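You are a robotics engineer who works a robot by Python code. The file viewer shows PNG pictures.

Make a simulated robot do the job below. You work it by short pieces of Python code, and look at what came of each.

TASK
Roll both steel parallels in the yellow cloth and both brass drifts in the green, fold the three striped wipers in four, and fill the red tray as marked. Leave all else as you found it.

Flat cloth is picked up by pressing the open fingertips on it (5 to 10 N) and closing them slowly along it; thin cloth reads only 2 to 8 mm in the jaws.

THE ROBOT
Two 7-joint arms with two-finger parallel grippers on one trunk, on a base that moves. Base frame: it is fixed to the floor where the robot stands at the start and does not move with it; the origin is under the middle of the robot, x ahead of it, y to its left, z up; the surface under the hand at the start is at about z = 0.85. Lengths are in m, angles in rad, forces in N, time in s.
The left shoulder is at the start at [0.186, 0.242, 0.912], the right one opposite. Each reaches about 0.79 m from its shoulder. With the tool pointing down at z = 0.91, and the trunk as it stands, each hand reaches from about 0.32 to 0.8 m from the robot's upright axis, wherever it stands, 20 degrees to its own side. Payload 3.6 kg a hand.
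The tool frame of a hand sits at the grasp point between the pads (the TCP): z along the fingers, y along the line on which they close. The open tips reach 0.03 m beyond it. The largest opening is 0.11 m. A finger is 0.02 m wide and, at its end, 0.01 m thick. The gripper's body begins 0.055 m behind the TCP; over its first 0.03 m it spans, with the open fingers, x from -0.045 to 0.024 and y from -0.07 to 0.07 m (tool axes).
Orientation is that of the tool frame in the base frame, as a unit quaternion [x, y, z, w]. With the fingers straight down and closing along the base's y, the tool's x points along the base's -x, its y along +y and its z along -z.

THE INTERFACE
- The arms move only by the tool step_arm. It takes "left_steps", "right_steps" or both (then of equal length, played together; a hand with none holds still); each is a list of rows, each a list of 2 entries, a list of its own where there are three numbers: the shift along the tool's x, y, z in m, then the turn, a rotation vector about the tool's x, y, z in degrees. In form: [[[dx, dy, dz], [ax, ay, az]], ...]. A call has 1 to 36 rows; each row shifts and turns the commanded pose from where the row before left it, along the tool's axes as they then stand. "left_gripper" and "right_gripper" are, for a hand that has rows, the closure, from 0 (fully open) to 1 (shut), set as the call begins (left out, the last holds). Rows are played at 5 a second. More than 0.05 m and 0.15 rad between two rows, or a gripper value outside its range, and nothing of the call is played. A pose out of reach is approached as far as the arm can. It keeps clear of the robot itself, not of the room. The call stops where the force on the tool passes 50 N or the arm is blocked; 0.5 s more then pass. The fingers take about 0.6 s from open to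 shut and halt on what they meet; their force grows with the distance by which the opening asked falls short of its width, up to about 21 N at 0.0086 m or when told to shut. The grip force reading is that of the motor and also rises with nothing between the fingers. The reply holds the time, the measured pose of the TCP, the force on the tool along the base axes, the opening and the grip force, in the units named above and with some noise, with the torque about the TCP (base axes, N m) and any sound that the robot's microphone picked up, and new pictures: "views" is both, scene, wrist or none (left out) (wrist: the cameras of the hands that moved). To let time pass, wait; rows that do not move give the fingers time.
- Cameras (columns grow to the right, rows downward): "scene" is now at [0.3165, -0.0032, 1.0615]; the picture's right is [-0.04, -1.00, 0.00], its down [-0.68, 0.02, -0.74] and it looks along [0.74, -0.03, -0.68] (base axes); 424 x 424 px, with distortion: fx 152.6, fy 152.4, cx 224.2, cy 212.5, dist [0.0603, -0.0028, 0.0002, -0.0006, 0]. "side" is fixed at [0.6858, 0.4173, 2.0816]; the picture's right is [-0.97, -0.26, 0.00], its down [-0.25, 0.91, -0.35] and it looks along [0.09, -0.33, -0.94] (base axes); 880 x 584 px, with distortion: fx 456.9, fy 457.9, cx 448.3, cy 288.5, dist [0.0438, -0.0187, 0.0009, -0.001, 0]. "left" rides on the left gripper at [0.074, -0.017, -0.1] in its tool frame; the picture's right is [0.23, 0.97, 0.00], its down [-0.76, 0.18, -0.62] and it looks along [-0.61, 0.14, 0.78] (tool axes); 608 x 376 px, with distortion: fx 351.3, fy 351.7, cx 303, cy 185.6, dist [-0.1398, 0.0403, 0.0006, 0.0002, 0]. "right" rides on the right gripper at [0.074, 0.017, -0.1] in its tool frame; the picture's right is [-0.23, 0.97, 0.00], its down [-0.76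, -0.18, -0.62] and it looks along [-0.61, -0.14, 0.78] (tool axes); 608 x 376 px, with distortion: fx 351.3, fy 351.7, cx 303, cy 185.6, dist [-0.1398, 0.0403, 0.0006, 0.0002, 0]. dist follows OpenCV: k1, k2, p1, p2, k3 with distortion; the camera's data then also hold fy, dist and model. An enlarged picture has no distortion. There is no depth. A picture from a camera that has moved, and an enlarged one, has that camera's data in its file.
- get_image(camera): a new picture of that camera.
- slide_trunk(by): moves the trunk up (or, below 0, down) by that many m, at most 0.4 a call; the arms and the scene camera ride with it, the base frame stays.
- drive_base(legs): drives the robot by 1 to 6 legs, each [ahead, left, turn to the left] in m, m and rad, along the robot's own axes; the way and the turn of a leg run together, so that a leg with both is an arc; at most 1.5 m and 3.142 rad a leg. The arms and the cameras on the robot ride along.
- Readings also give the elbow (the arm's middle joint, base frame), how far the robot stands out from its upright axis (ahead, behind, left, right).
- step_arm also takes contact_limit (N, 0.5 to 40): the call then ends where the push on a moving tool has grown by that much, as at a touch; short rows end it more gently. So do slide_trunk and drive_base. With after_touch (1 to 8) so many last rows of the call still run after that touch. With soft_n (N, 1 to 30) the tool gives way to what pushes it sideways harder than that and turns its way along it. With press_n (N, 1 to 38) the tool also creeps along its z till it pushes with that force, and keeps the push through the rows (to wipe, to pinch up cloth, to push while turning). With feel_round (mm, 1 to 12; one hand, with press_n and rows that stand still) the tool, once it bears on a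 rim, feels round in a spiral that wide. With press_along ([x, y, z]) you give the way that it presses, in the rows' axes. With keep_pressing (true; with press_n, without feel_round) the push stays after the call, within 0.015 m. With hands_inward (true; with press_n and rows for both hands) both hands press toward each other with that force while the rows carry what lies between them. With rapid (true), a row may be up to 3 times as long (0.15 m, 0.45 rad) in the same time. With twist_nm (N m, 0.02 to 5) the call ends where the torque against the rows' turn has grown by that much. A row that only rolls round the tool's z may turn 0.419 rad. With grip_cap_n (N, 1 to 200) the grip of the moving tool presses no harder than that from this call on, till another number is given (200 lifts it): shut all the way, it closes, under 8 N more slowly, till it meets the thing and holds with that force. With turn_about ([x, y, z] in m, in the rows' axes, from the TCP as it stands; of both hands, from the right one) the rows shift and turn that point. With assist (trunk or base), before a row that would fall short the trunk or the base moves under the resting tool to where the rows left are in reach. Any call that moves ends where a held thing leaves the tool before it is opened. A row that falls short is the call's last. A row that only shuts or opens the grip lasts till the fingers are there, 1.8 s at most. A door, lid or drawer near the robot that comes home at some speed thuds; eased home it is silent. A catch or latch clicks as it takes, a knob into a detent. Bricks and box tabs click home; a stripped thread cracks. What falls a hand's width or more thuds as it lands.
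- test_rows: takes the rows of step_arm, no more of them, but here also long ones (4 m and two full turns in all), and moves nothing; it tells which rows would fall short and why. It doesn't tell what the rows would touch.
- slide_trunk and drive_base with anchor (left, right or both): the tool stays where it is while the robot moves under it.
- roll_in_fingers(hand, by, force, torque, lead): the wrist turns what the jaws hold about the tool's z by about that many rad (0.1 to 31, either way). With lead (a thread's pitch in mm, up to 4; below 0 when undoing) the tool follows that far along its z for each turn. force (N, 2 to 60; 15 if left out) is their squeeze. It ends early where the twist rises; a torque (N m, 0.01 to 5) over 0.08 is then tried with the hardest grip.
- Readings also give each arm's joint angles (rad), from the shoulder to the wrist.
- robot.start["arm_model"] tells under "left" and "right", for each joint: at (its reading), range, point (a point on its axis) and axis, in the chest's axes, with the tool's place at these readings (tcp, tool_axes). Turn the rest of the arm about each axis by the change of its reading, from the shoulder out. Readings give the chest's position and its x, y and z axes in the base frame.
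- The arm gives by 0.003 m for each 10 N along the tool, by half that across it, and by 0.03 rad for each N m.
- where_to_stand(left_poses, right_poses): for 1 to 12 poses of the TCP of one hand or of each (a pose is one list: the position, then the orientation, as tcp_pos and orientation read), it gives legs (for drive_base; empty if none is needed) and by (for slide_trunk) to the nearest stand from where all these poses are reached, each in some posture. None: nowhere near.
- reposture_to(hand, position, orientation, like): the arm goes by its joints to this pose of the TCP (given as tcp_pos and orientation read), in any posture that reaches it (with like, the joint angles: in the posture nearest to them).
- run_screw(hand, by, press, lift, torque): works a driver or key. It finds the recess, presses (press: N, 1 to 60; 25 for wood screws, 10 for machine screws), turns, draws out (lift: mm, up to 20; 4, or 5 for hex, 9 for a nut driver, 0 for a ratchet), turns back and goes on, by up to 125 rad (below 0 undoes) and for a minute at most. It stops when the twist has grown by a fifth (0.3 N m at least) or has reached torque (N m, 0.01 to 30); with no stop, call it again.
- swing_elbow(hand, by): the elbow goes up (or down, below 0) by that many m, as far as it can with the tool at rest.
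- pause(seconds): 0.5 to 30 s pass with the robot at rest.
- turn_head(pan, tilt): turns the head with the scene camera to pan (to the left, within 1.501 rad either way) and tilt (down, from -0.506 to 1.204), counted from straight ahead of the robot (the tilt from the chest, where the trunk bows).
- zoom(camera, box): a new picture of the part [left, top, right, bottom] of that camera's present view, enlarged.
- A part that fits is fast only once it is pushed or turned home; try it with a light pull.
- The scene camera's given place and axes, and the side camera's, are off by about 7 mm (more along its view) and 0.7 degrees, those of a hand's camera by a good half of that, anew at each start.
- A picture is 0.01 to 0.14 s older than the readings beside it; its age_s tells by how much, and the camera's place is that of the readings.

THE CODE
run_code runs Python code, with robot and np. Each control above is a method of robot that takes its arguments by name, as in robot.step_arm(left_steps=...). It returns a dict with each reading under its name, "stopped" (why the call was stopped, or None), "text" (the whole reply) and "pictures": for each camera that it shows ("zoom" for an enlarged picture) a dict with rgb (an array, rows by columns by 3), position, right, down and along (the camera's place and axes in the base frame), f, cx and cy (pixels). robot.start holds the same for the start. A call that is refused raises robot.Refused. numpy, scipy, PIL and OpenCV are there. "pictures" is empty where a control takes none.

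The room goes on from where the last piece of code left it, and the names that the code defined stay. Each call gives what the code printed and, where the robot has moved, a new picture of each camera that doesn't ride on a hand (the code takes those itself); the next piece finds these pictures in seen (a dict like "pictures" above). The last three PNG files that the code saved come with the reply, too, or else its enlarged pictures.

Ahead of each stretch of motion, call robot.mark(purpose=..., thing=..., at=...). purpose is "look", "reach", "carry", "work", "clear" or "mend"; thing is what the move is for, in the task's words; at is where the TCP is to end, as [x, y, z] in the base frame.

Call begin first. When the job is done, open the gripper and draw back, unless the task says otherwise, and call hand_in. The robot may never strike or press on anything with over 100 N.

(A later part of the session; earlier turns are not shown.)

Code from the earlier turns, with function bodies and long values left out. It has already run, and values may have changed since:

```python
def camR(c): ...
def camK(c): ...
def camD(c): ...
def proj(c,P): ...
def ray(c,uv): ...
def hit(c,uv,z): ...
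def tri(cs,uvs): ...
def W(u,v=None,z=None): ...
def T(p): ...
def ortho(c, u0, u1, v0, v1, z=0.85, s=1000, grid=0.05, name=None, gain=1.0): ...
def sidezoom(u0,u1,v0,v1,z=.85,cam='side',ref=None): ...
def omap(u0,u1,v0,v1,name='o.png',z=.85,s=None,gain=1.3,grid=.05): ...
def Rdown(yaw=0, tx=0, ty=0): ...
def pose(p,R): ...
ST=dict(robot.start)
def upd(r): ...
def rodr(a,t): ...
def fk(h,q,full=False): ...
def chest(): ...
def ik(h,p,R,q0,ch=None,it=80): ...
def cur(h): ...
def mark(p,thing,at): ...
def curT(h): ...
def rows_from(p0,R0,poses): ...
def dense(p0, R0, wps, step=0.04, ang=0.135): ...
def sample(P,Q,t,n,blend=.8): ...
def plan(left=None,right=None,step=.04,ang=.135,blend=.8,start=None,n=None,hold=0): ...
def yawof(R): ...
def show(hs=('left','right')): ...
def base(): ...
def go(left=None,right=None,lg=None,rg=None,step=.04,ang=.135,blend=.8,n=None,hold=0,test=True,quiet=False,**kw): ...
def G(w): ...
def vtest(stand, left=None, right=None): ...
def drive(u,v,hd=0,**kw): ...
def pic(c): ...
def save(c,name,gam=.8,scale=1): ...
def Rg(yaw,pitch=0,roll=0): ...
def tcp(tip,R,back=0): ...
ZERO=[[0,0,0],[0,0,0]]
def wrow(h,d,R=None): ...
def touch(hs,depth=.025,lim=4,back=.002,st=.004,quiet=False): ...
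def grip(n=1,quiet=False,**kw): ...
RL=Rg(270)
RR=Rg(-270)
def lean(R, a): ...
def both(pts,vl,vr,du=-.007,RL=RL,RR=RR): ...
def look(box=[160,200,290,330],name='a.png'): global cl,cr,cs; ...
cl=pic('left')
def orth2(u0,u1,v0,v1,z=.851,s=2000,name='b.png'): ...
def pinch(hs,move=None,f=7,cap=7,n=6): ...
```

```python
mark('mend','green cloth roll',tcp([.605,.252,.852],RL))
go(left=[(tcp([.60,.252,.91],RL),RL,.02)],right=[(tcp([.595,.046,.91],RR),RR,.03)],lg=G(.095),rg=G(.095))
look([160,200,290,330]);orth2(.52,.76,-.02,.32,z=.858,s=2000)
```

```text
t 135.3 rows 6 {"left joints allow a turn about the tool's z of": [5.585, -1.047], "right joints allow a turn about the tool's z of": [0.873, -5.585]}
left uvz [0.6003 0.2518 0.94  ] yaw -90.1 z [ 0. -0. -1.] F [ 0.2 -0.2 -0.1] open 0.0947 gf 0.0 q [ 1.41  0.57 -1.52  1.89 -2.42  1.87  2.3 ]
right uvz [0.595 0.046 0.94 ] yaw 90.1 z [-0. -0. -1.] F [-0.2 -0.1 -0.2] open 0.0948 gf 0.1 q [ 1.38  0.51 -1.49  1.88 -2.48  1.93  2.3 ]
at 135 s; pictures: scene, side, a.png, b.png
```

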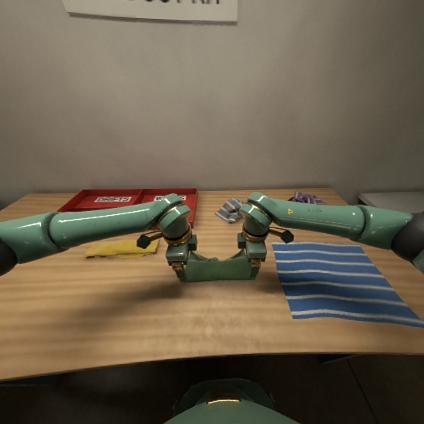

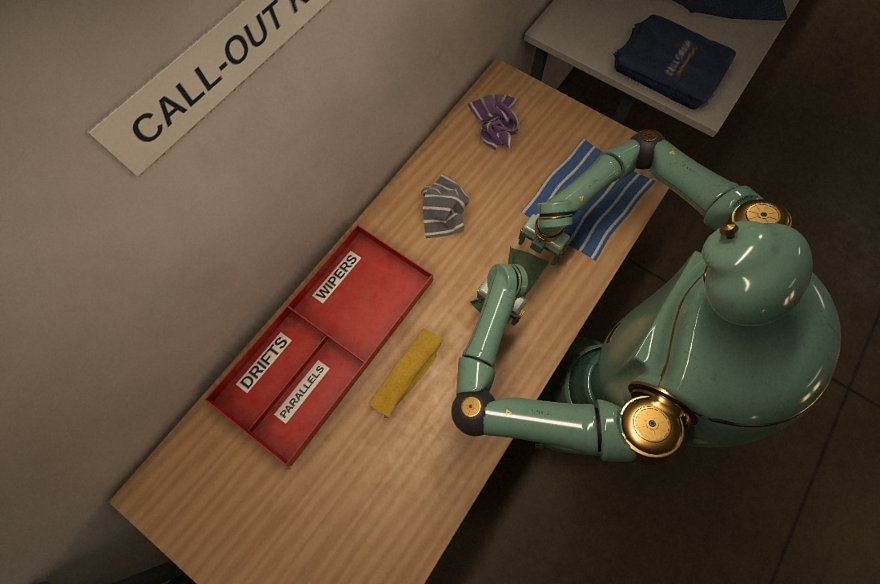

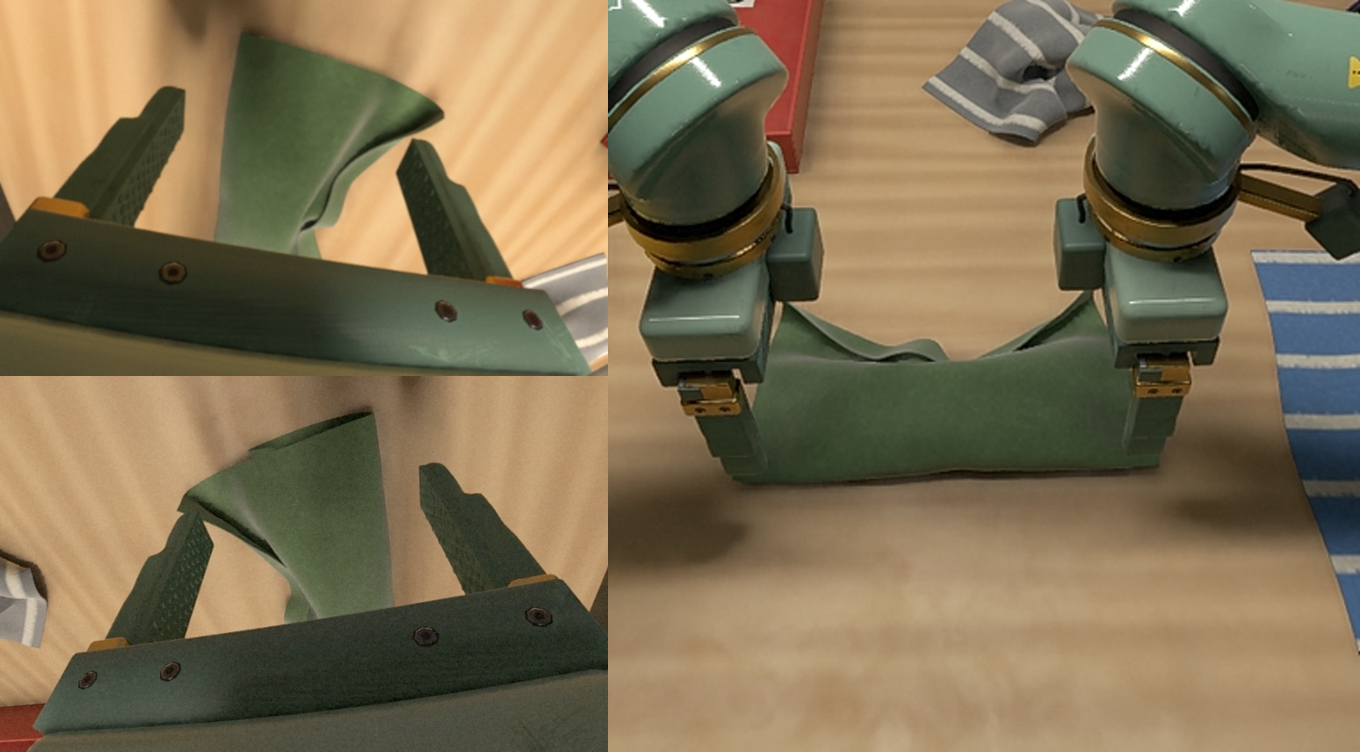

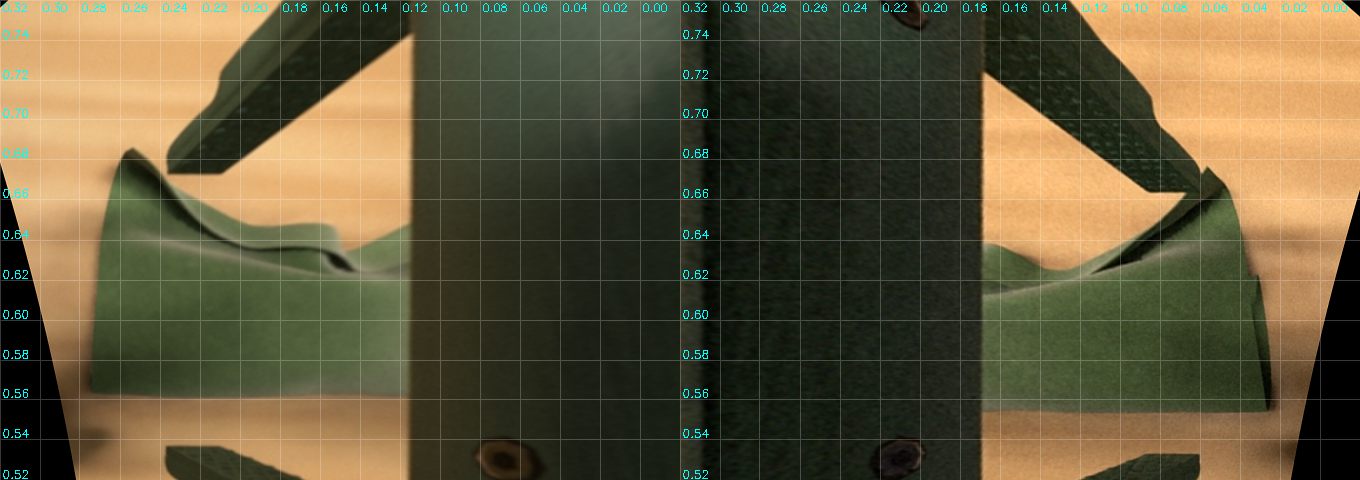

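```python
mark('work','green cloth roll',tcp([.65,.149,.873],RL))
go(left=[(tcp([.575,.165,.90],RL),RL,.02),(tcp([.568,.149,.883],RL),RL,.012)],right=[(tcp([.60,-.08,.93],RR),RR,.025)],lg=G(.005),rg=G(.05),quiet=True)
r=upd(robot.step_arm(left_steps=[ZERO]*5,press_n=3));show(['left'])
look([160,200,290,330])
```

```text
left uvz [0.5692 0.1486 0.9075] yaw -90.1 z [-0. -0. -1.] F [ 0.4  0.3 -0.3] open 0.0044 gf 0.1 q [ 1.34  0.27 -1.57  1.77 -2.52  1.88  2.48]
at 139 s; pictures: scene, side, a.png
```

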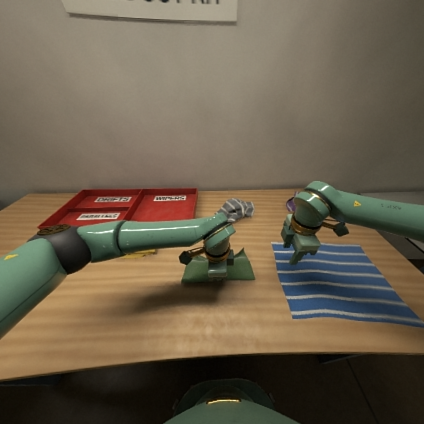

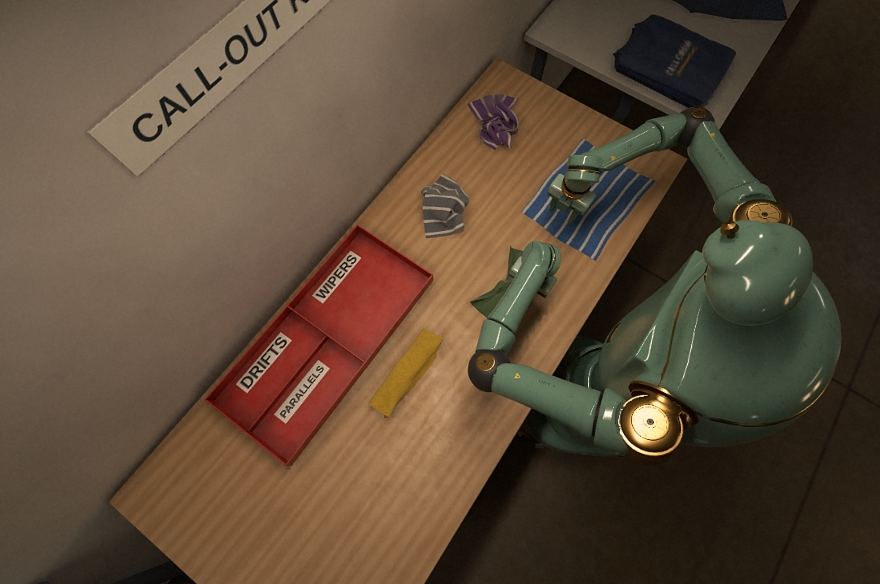

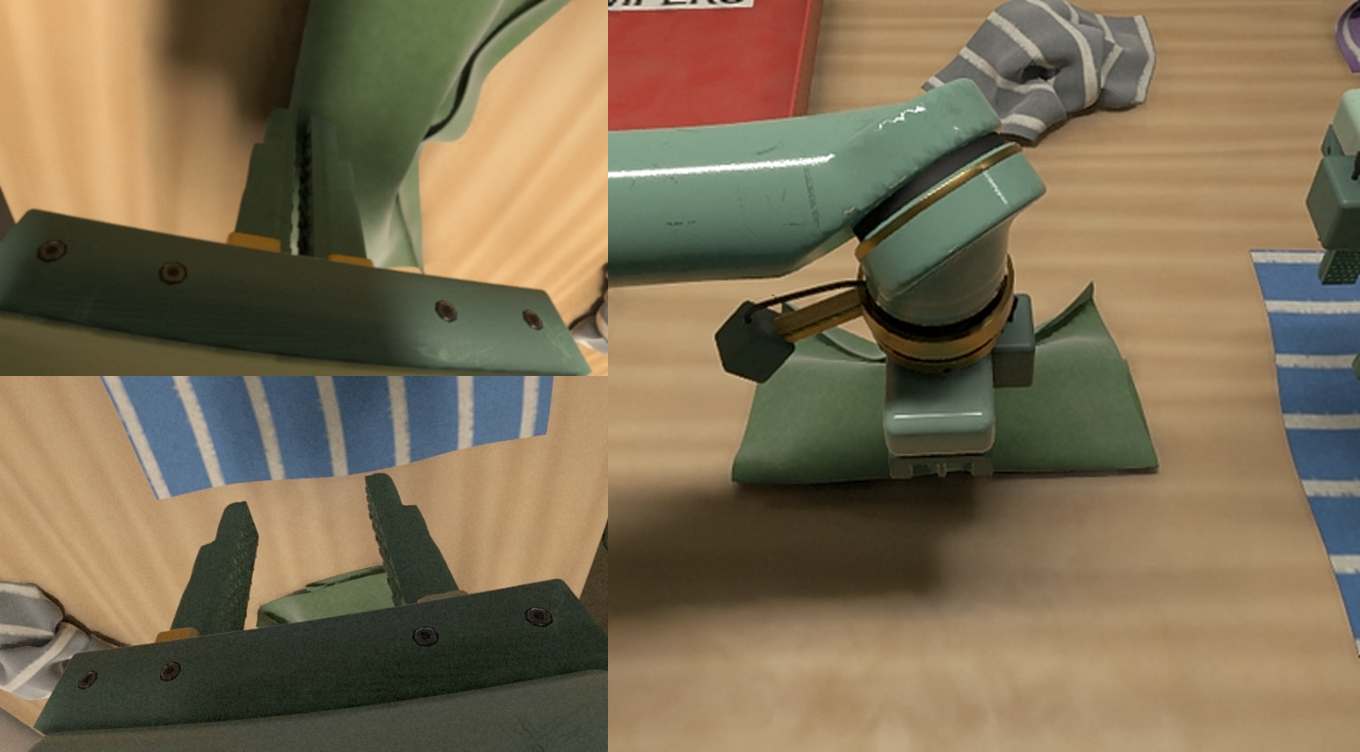

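```python
r=upd(robot.step_arm(left_steps=[ZERO]*6,press_n=3));show(['left'])
p,R=curT('left')
if T(ST['left_force'])[2]>1.5 and p[2]>.901:
    r=upd(robot.step_arm(left_steps=[wrow('left',[.008,0,0])]*5));show(['left'])
look([160,200,290,330])
```

```text
left uvz [0.5687 0.1484 0.9017] yaw -90.1 z [-0. -0. -1.] F [ 0.2  0.2 -0.3] open 0.0044 gf 0.0 q [ 1.33  0.26 -1.57  1.76 -2.53  1.87  2.48]
at 140 s; pictures: scene, side, a.png
```

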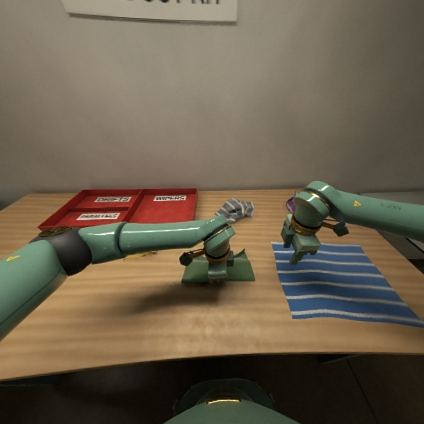

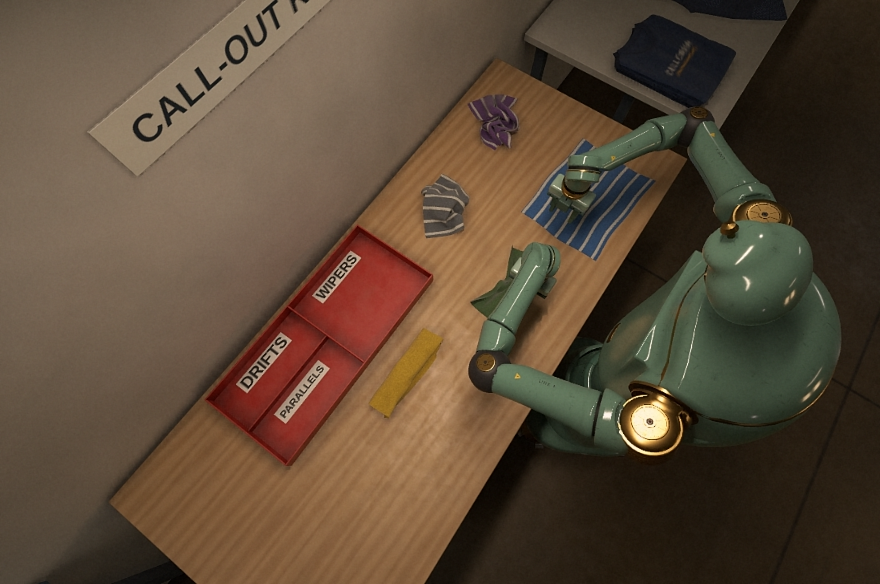

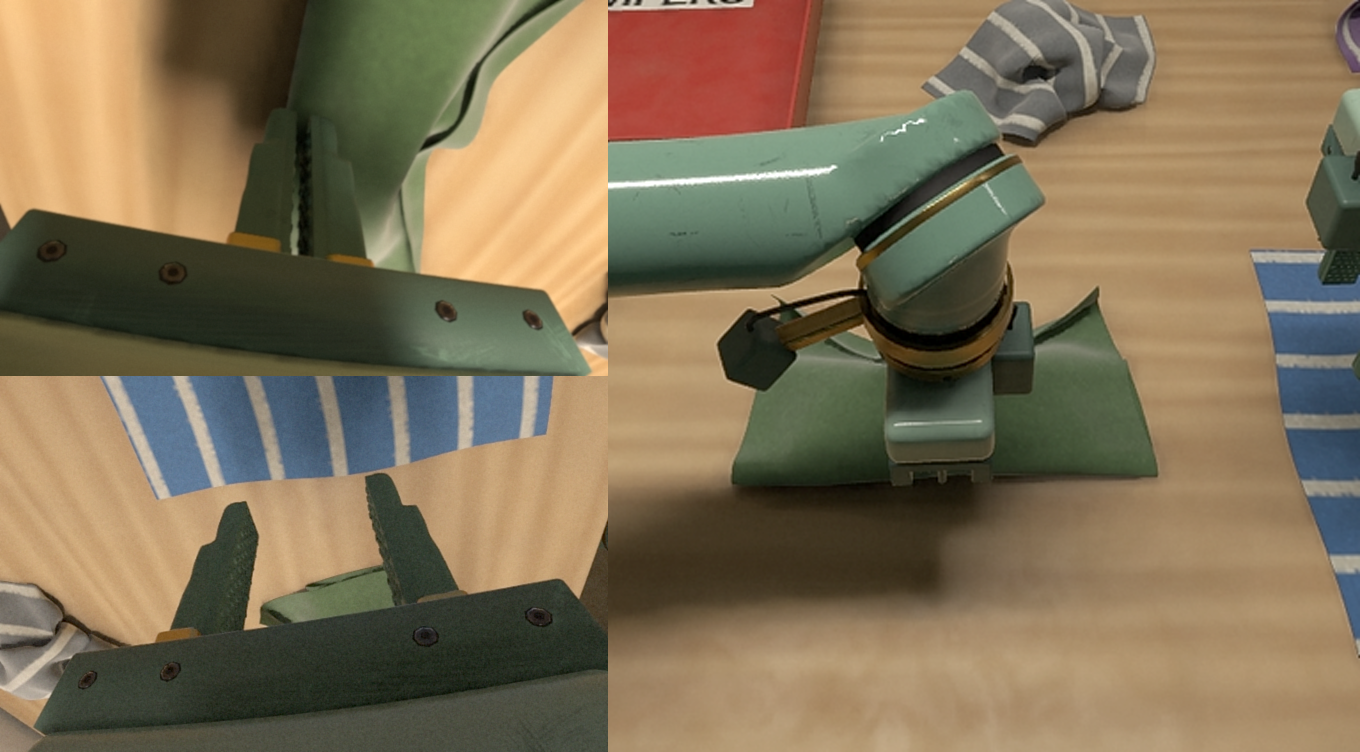

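```python
r=upd(robot.step_arm(left_steps=[wrow('left',[.008,0,.0002])]*5));show(['left'])
look([160,200,290,330])
```

```text
left uvz [0.6089 0.1488 0.902 ] yaw -90.1 z [-0.  0. -1.] F [ 0.1 -0.2 -0.2] open 0.0044 gf 0.0 q [ 1.35  0.24 -1.55  1.61 -2.48  1.84  2.36]
at 142 s; pictures: scene, side, a.png
```

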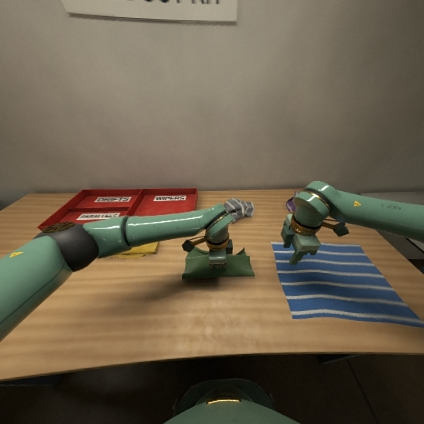

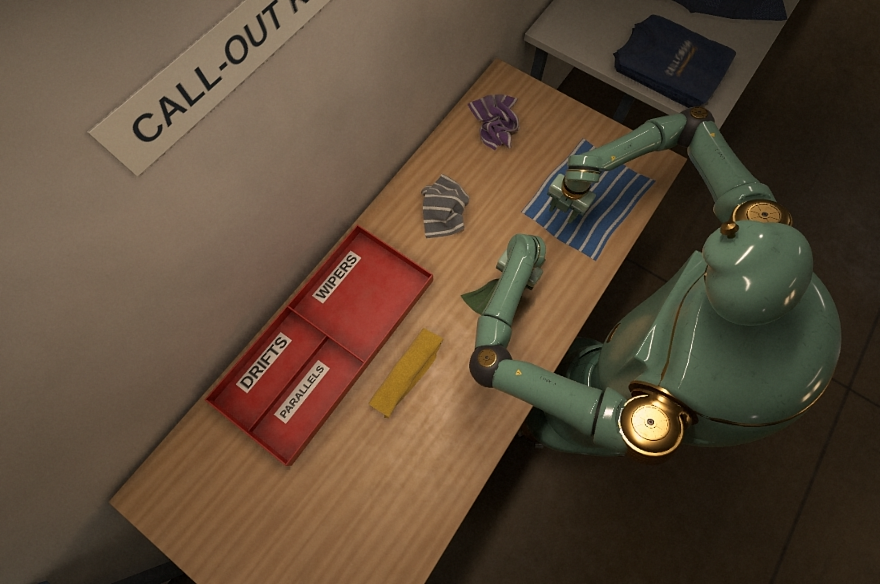

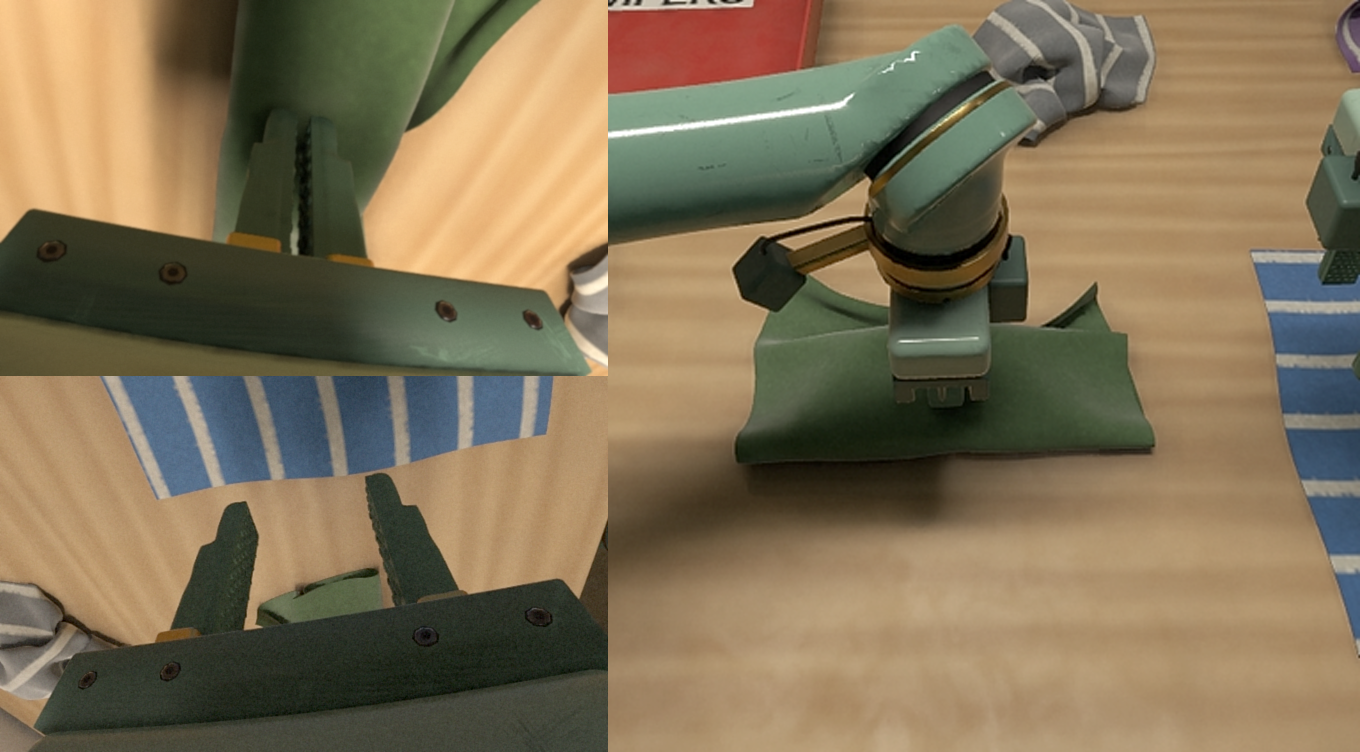

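```python
r=upd(robot.step_arm(left_steps=[ZERO]*4,press_n=4));show(['left'])
if T(ST['left_force'])[2]>1.5:
    r=upd(robot.step_arm(left_steps=[wrow('left',[.005,0,0])]*6,press_n=4));show(['left'])
look([160,200,290,330])
```

```text
left uvz [0.6093 0.1484 0.8997] yaw -90.1 z [ 0.  0. -1.] F [0.  0.5 5.8] open 0.0044 gf 0.0 q [ 1.34  0.24 -1.56  1.6  -2.49  1.83  2.36]
left uvz [0.6391 0.1489 0.8976] yaw -90.1 z [-0.  0. -1.] F [ 0.4 -0.1  0.1] open 0.0044 gf 0.0 q [ 1.36  0.2  -1.55  1.47 -2.45  1.81  2.28]
at 145 s; pictures: scene, side, a.png
```

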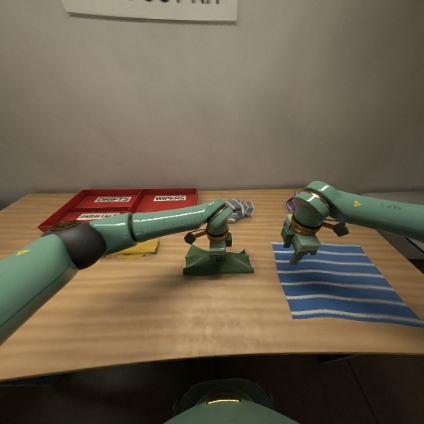

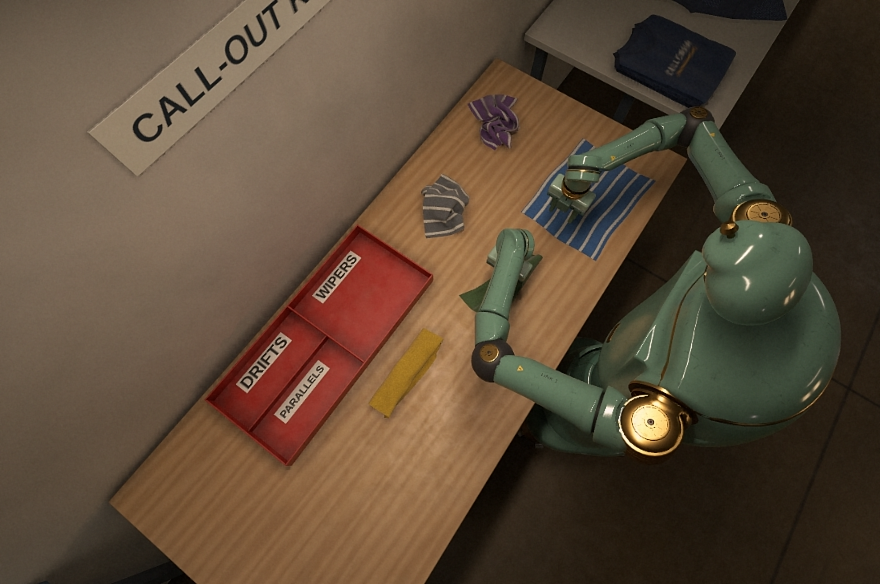

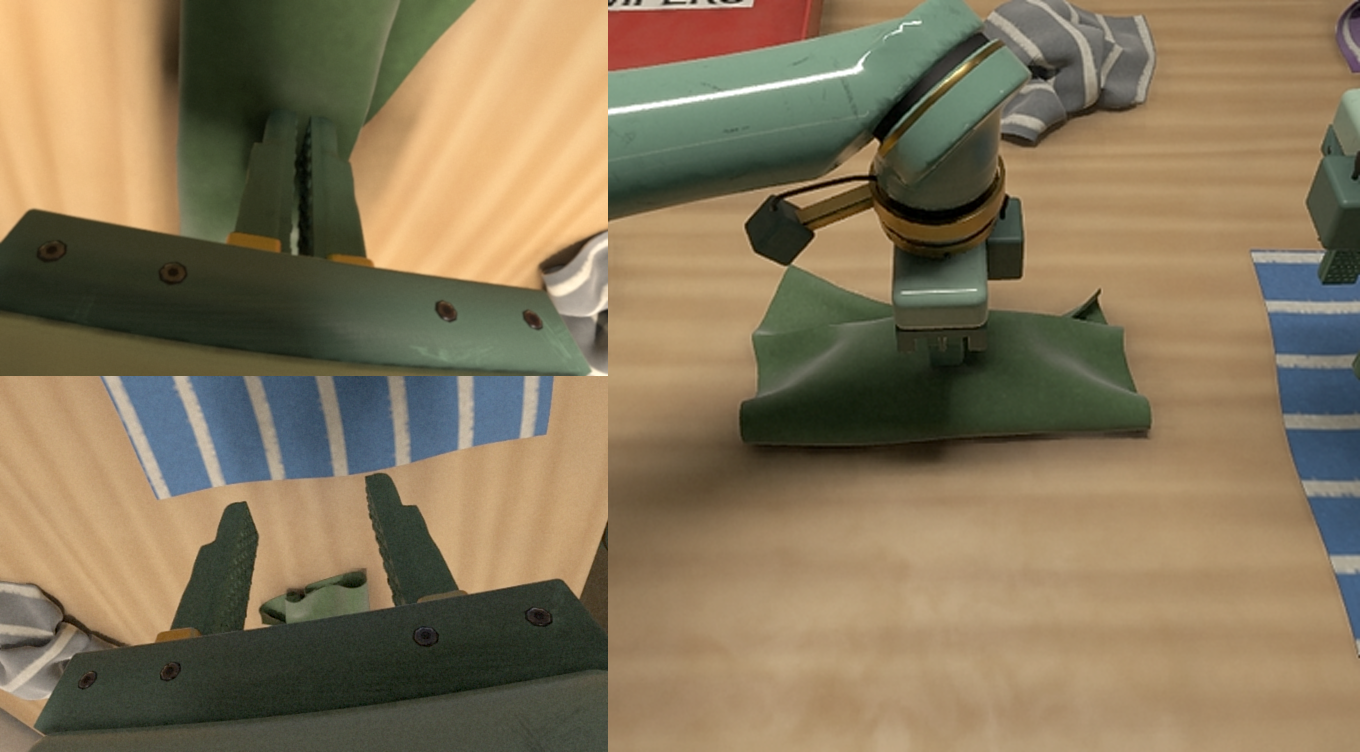

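```python
z=robot.zoom(camera='right',box=[245,175,385,262])['pictures']['zoom'];save(z,'b.png',.6,2)
z=robot.zoom(camera='scene',box=[175,235,265,285])['pictures']['zoom'];save(z,'c.png',.7,2)
c=sidezoom(.55,.75,.0,.3);save(c,'a.png')
```

```text
at 145 s; pictures: b.png, c.png, a.png
```

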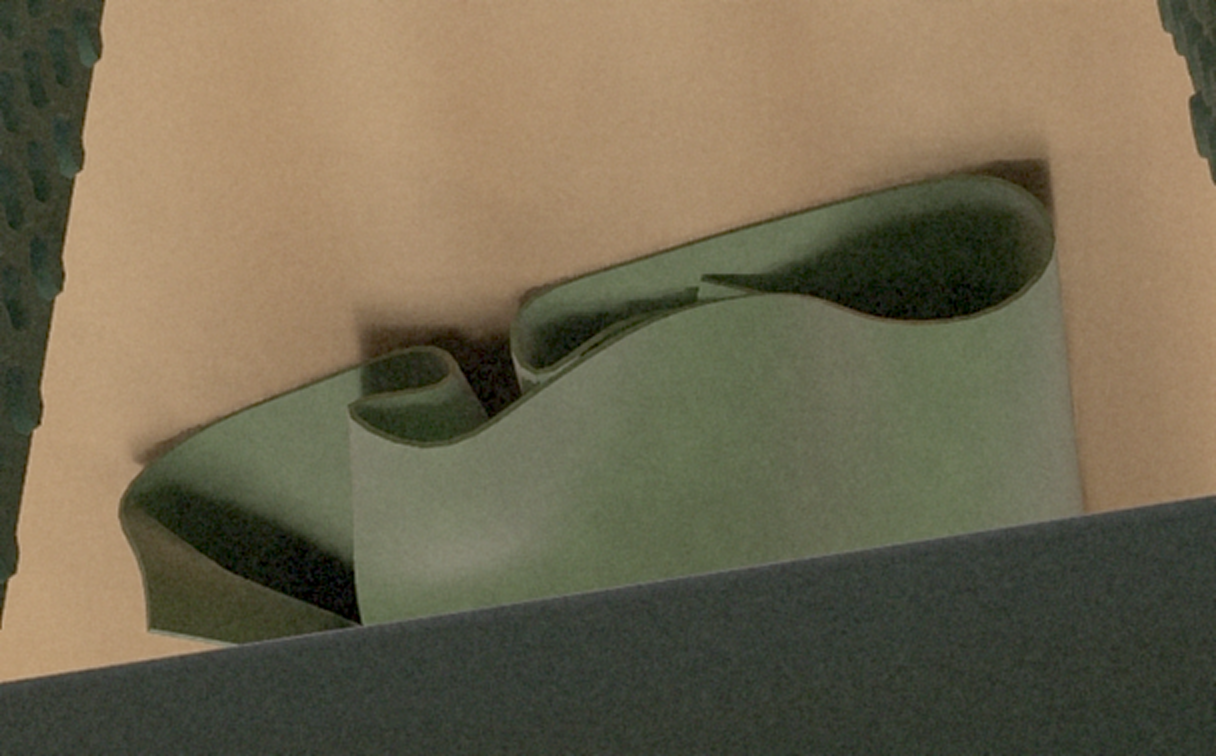

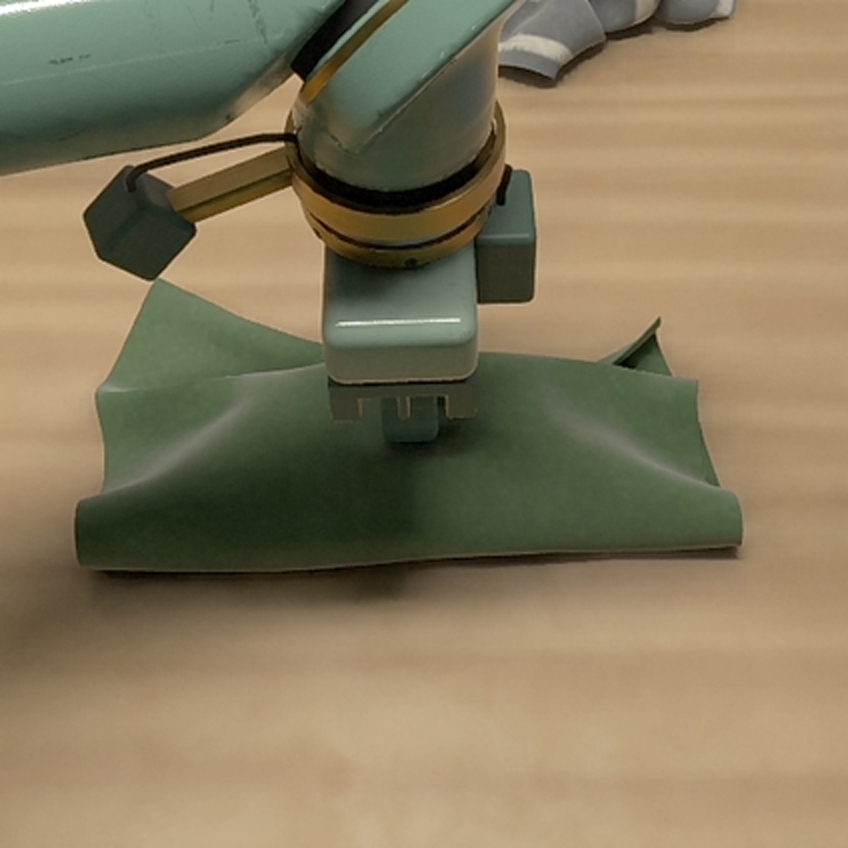

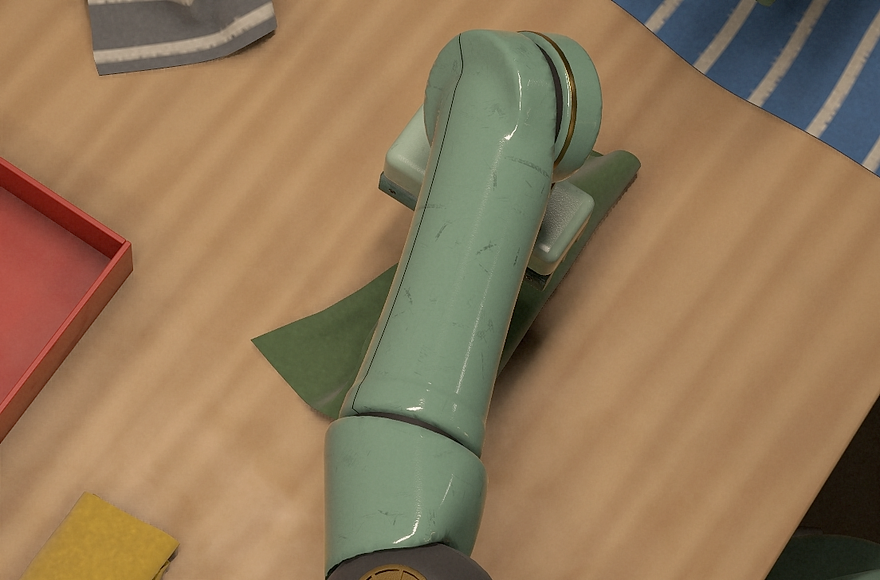

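```python
mark('mend','green cloth',tcp([.675,.25,.852],RL))
go(left=[(tcp([.639,.155,.895],RL),RL,.015),(tcp([.675,.25,.90],RL),RL,.03)],right=[(tcp([.66,.04,.90],RR),RR,.025)],lg=G(.036),rg=G(.036))
look([160,200,290,330]);orth2(.56,.76,-.02,.32,z=.853,s=2000)
```

```text
t 146.7 rows 6 {"left joints allow a turn about the tool's z of": [5.236, -1.222], "right joints allow a turn about the tool's z of": [1.047, -5.411]}
left uvz [0.6744 0.2505 0.9307] yaw -90.1 z [ 0.01 -0.   -1.  ] F [ 0.3 -0.3 -0.2] open 0.0364 gf 0.1 q [ 1.43  0.46 -1.52  1.56 -2.37  1.81  2.1 ]
right uvz [0.6604 0.0401 0.9298] yaw 89.8 z [-0. -0. -1.] F [-0.4  0.1 -0.1] open 0.0358 gf 0.0 q [ 1.39  0.44 -1.48  1.59 -2.43  1.87  2.12]
at 147 s; pictures: scene, side, a.png, b.png
```

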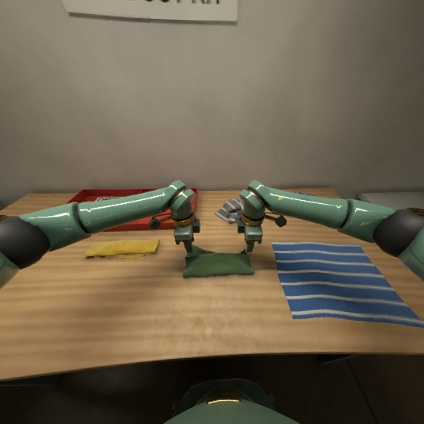

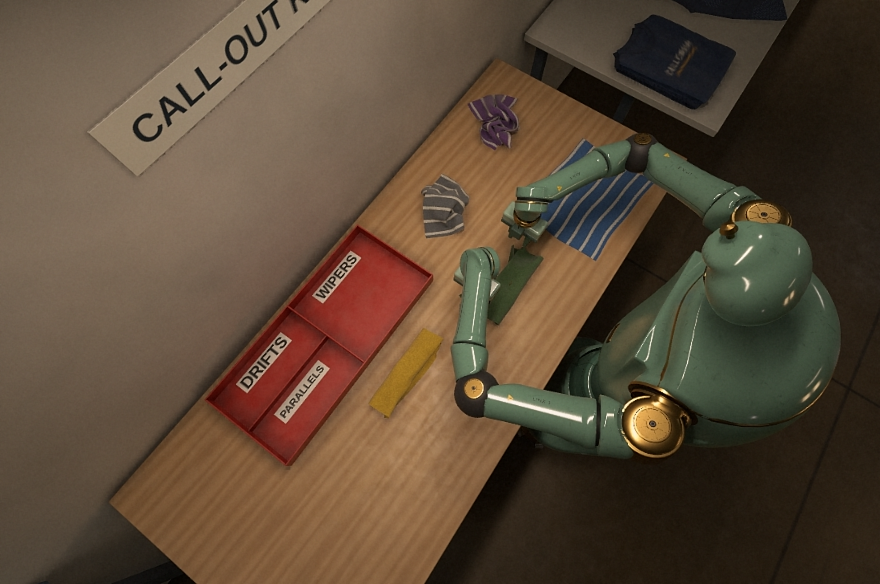

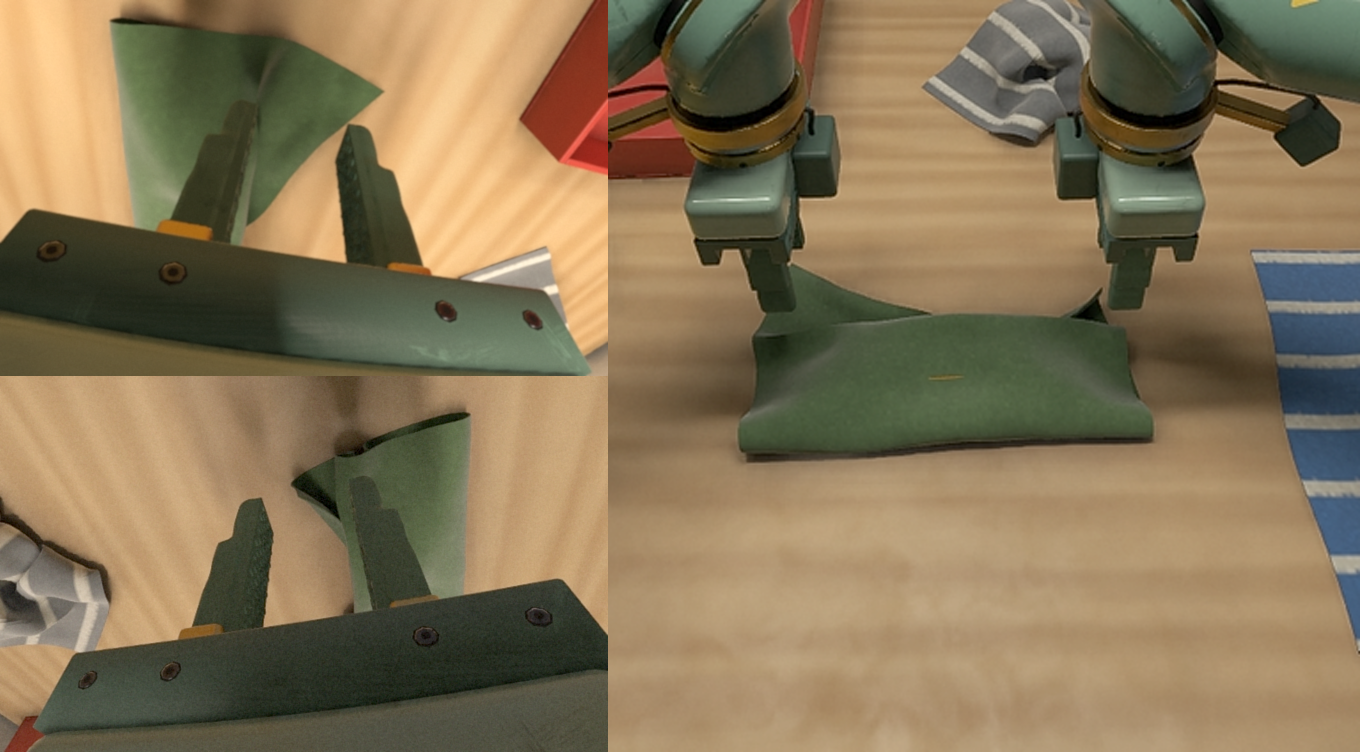

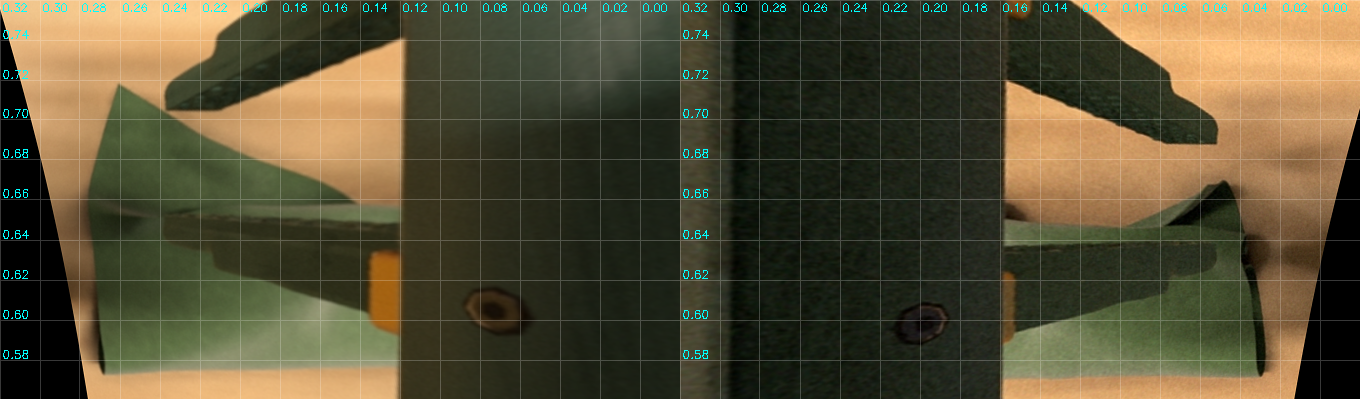

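```python
go(left=[(tcp([.687,.251,.88],RL),RL,.014),(tcp([.687,.251,.8525],RL),RL,.014)],right=[(tcp([.666,.054,.885],RR),RR,.014),(tcp([.666,.054,.853],RR),RR,.014)],lg=G(.03),rg=G(.022),quiet=True)
pinch(['left','right'],f=6)
look([160,200,290,330])
```

```text
pre [0.0059, 0.002]
left uvz [0.6865 0.2509 0.881 ] yaw -89.5 z [-0. -0. -1.] F [0.6 1.1 7.6] open 0.0018 gf 20.9 q [ 1.34  0.41 -1.53  1.41 -2.39  1.72  2.07]
right uvz [0.665  0.0546 0.881 ] yaw 90.2 z [ 0.01  0.01 -1.  ] F [-0.4 -0.6  8.1] open 0.0018 gf 20.2 q [ 1.3   0.38 -1.49  1.48 -2.47  1.77  2.13]
at 153 s; pictures: scene, side, a.png
```

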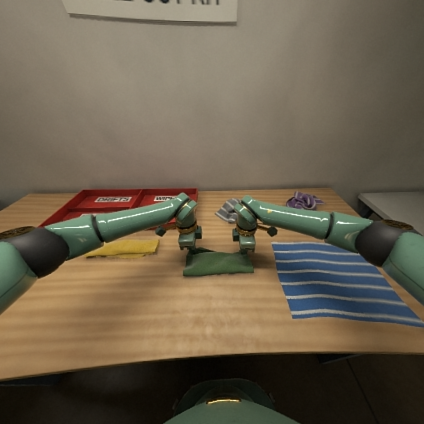

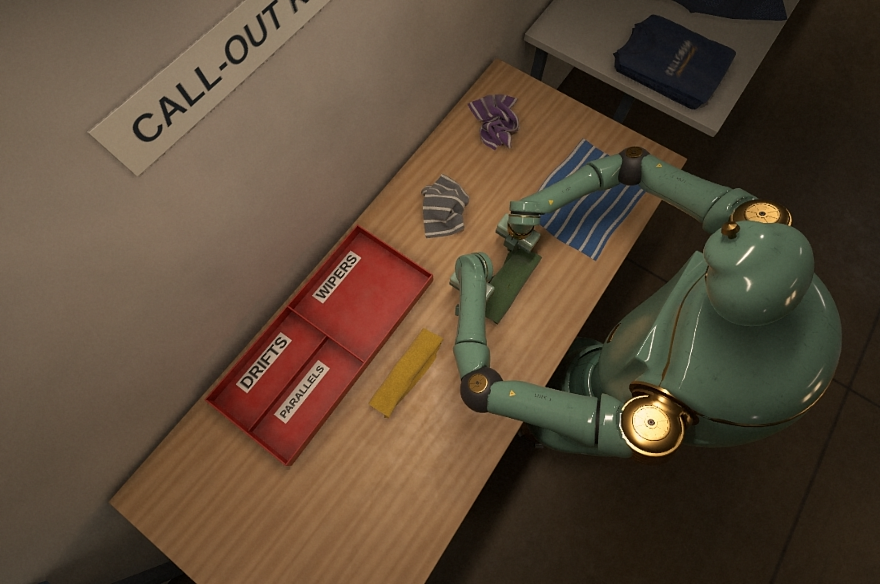

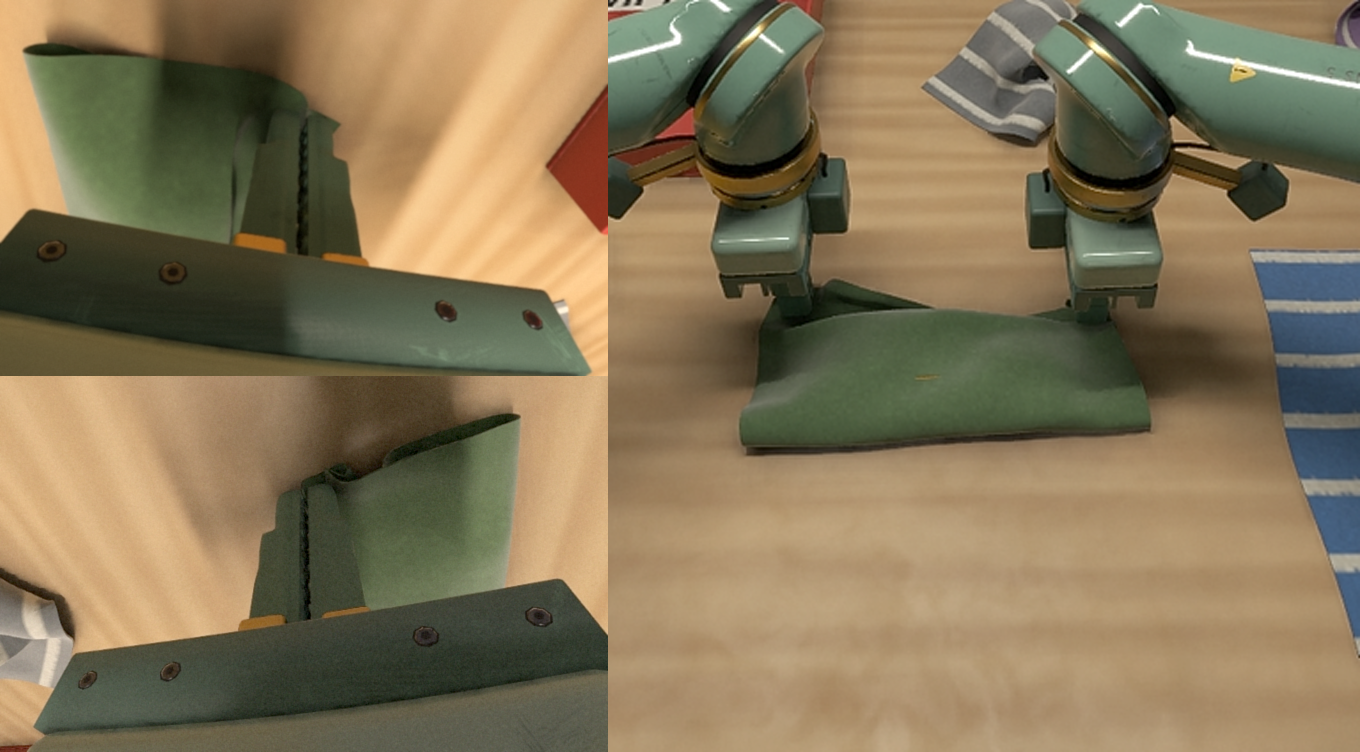

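```python
go(**both([(.685,.885,0),(.655,.935,0),(.60,.96,2),(.545,.945,4),(.505,.905,3)],.26,.042,-.012),step=.022,grip_cap_n=200)
look([160,210,290,340]);orth2(.46,.70,-.02,.32,z=.86,s=2000)
```

```text
t 155.7 rows 13 {"left joints allow a turn about the tool's z of": [6.283, -0.698], "right joints allow a turn about the tool's z of": [0.524, -6.283]}
left uvz [0.5041 0.2609 0.9328] yaw -90.1 z [ 0.05  0.   -1.  ] F [ 0.5 -3.8 -0.4] open 0.0017 gf 21.1 q [ 1.34  0.66 -1.58  2.29 -2.6   1.93  2.56]
right uvz [0.4921 0.0422 0.9337] yaw 90.2 z [ 0.06 -0.   -1.  ] F [-0.1  3.3 -0.1] open 0.0018 gf 21.1 q [ 1.31  0.57 -1.56  2.29 -2.66  2.01  2.6 ]
at 156 s; pictures: scene, side, a.png, b.png
```

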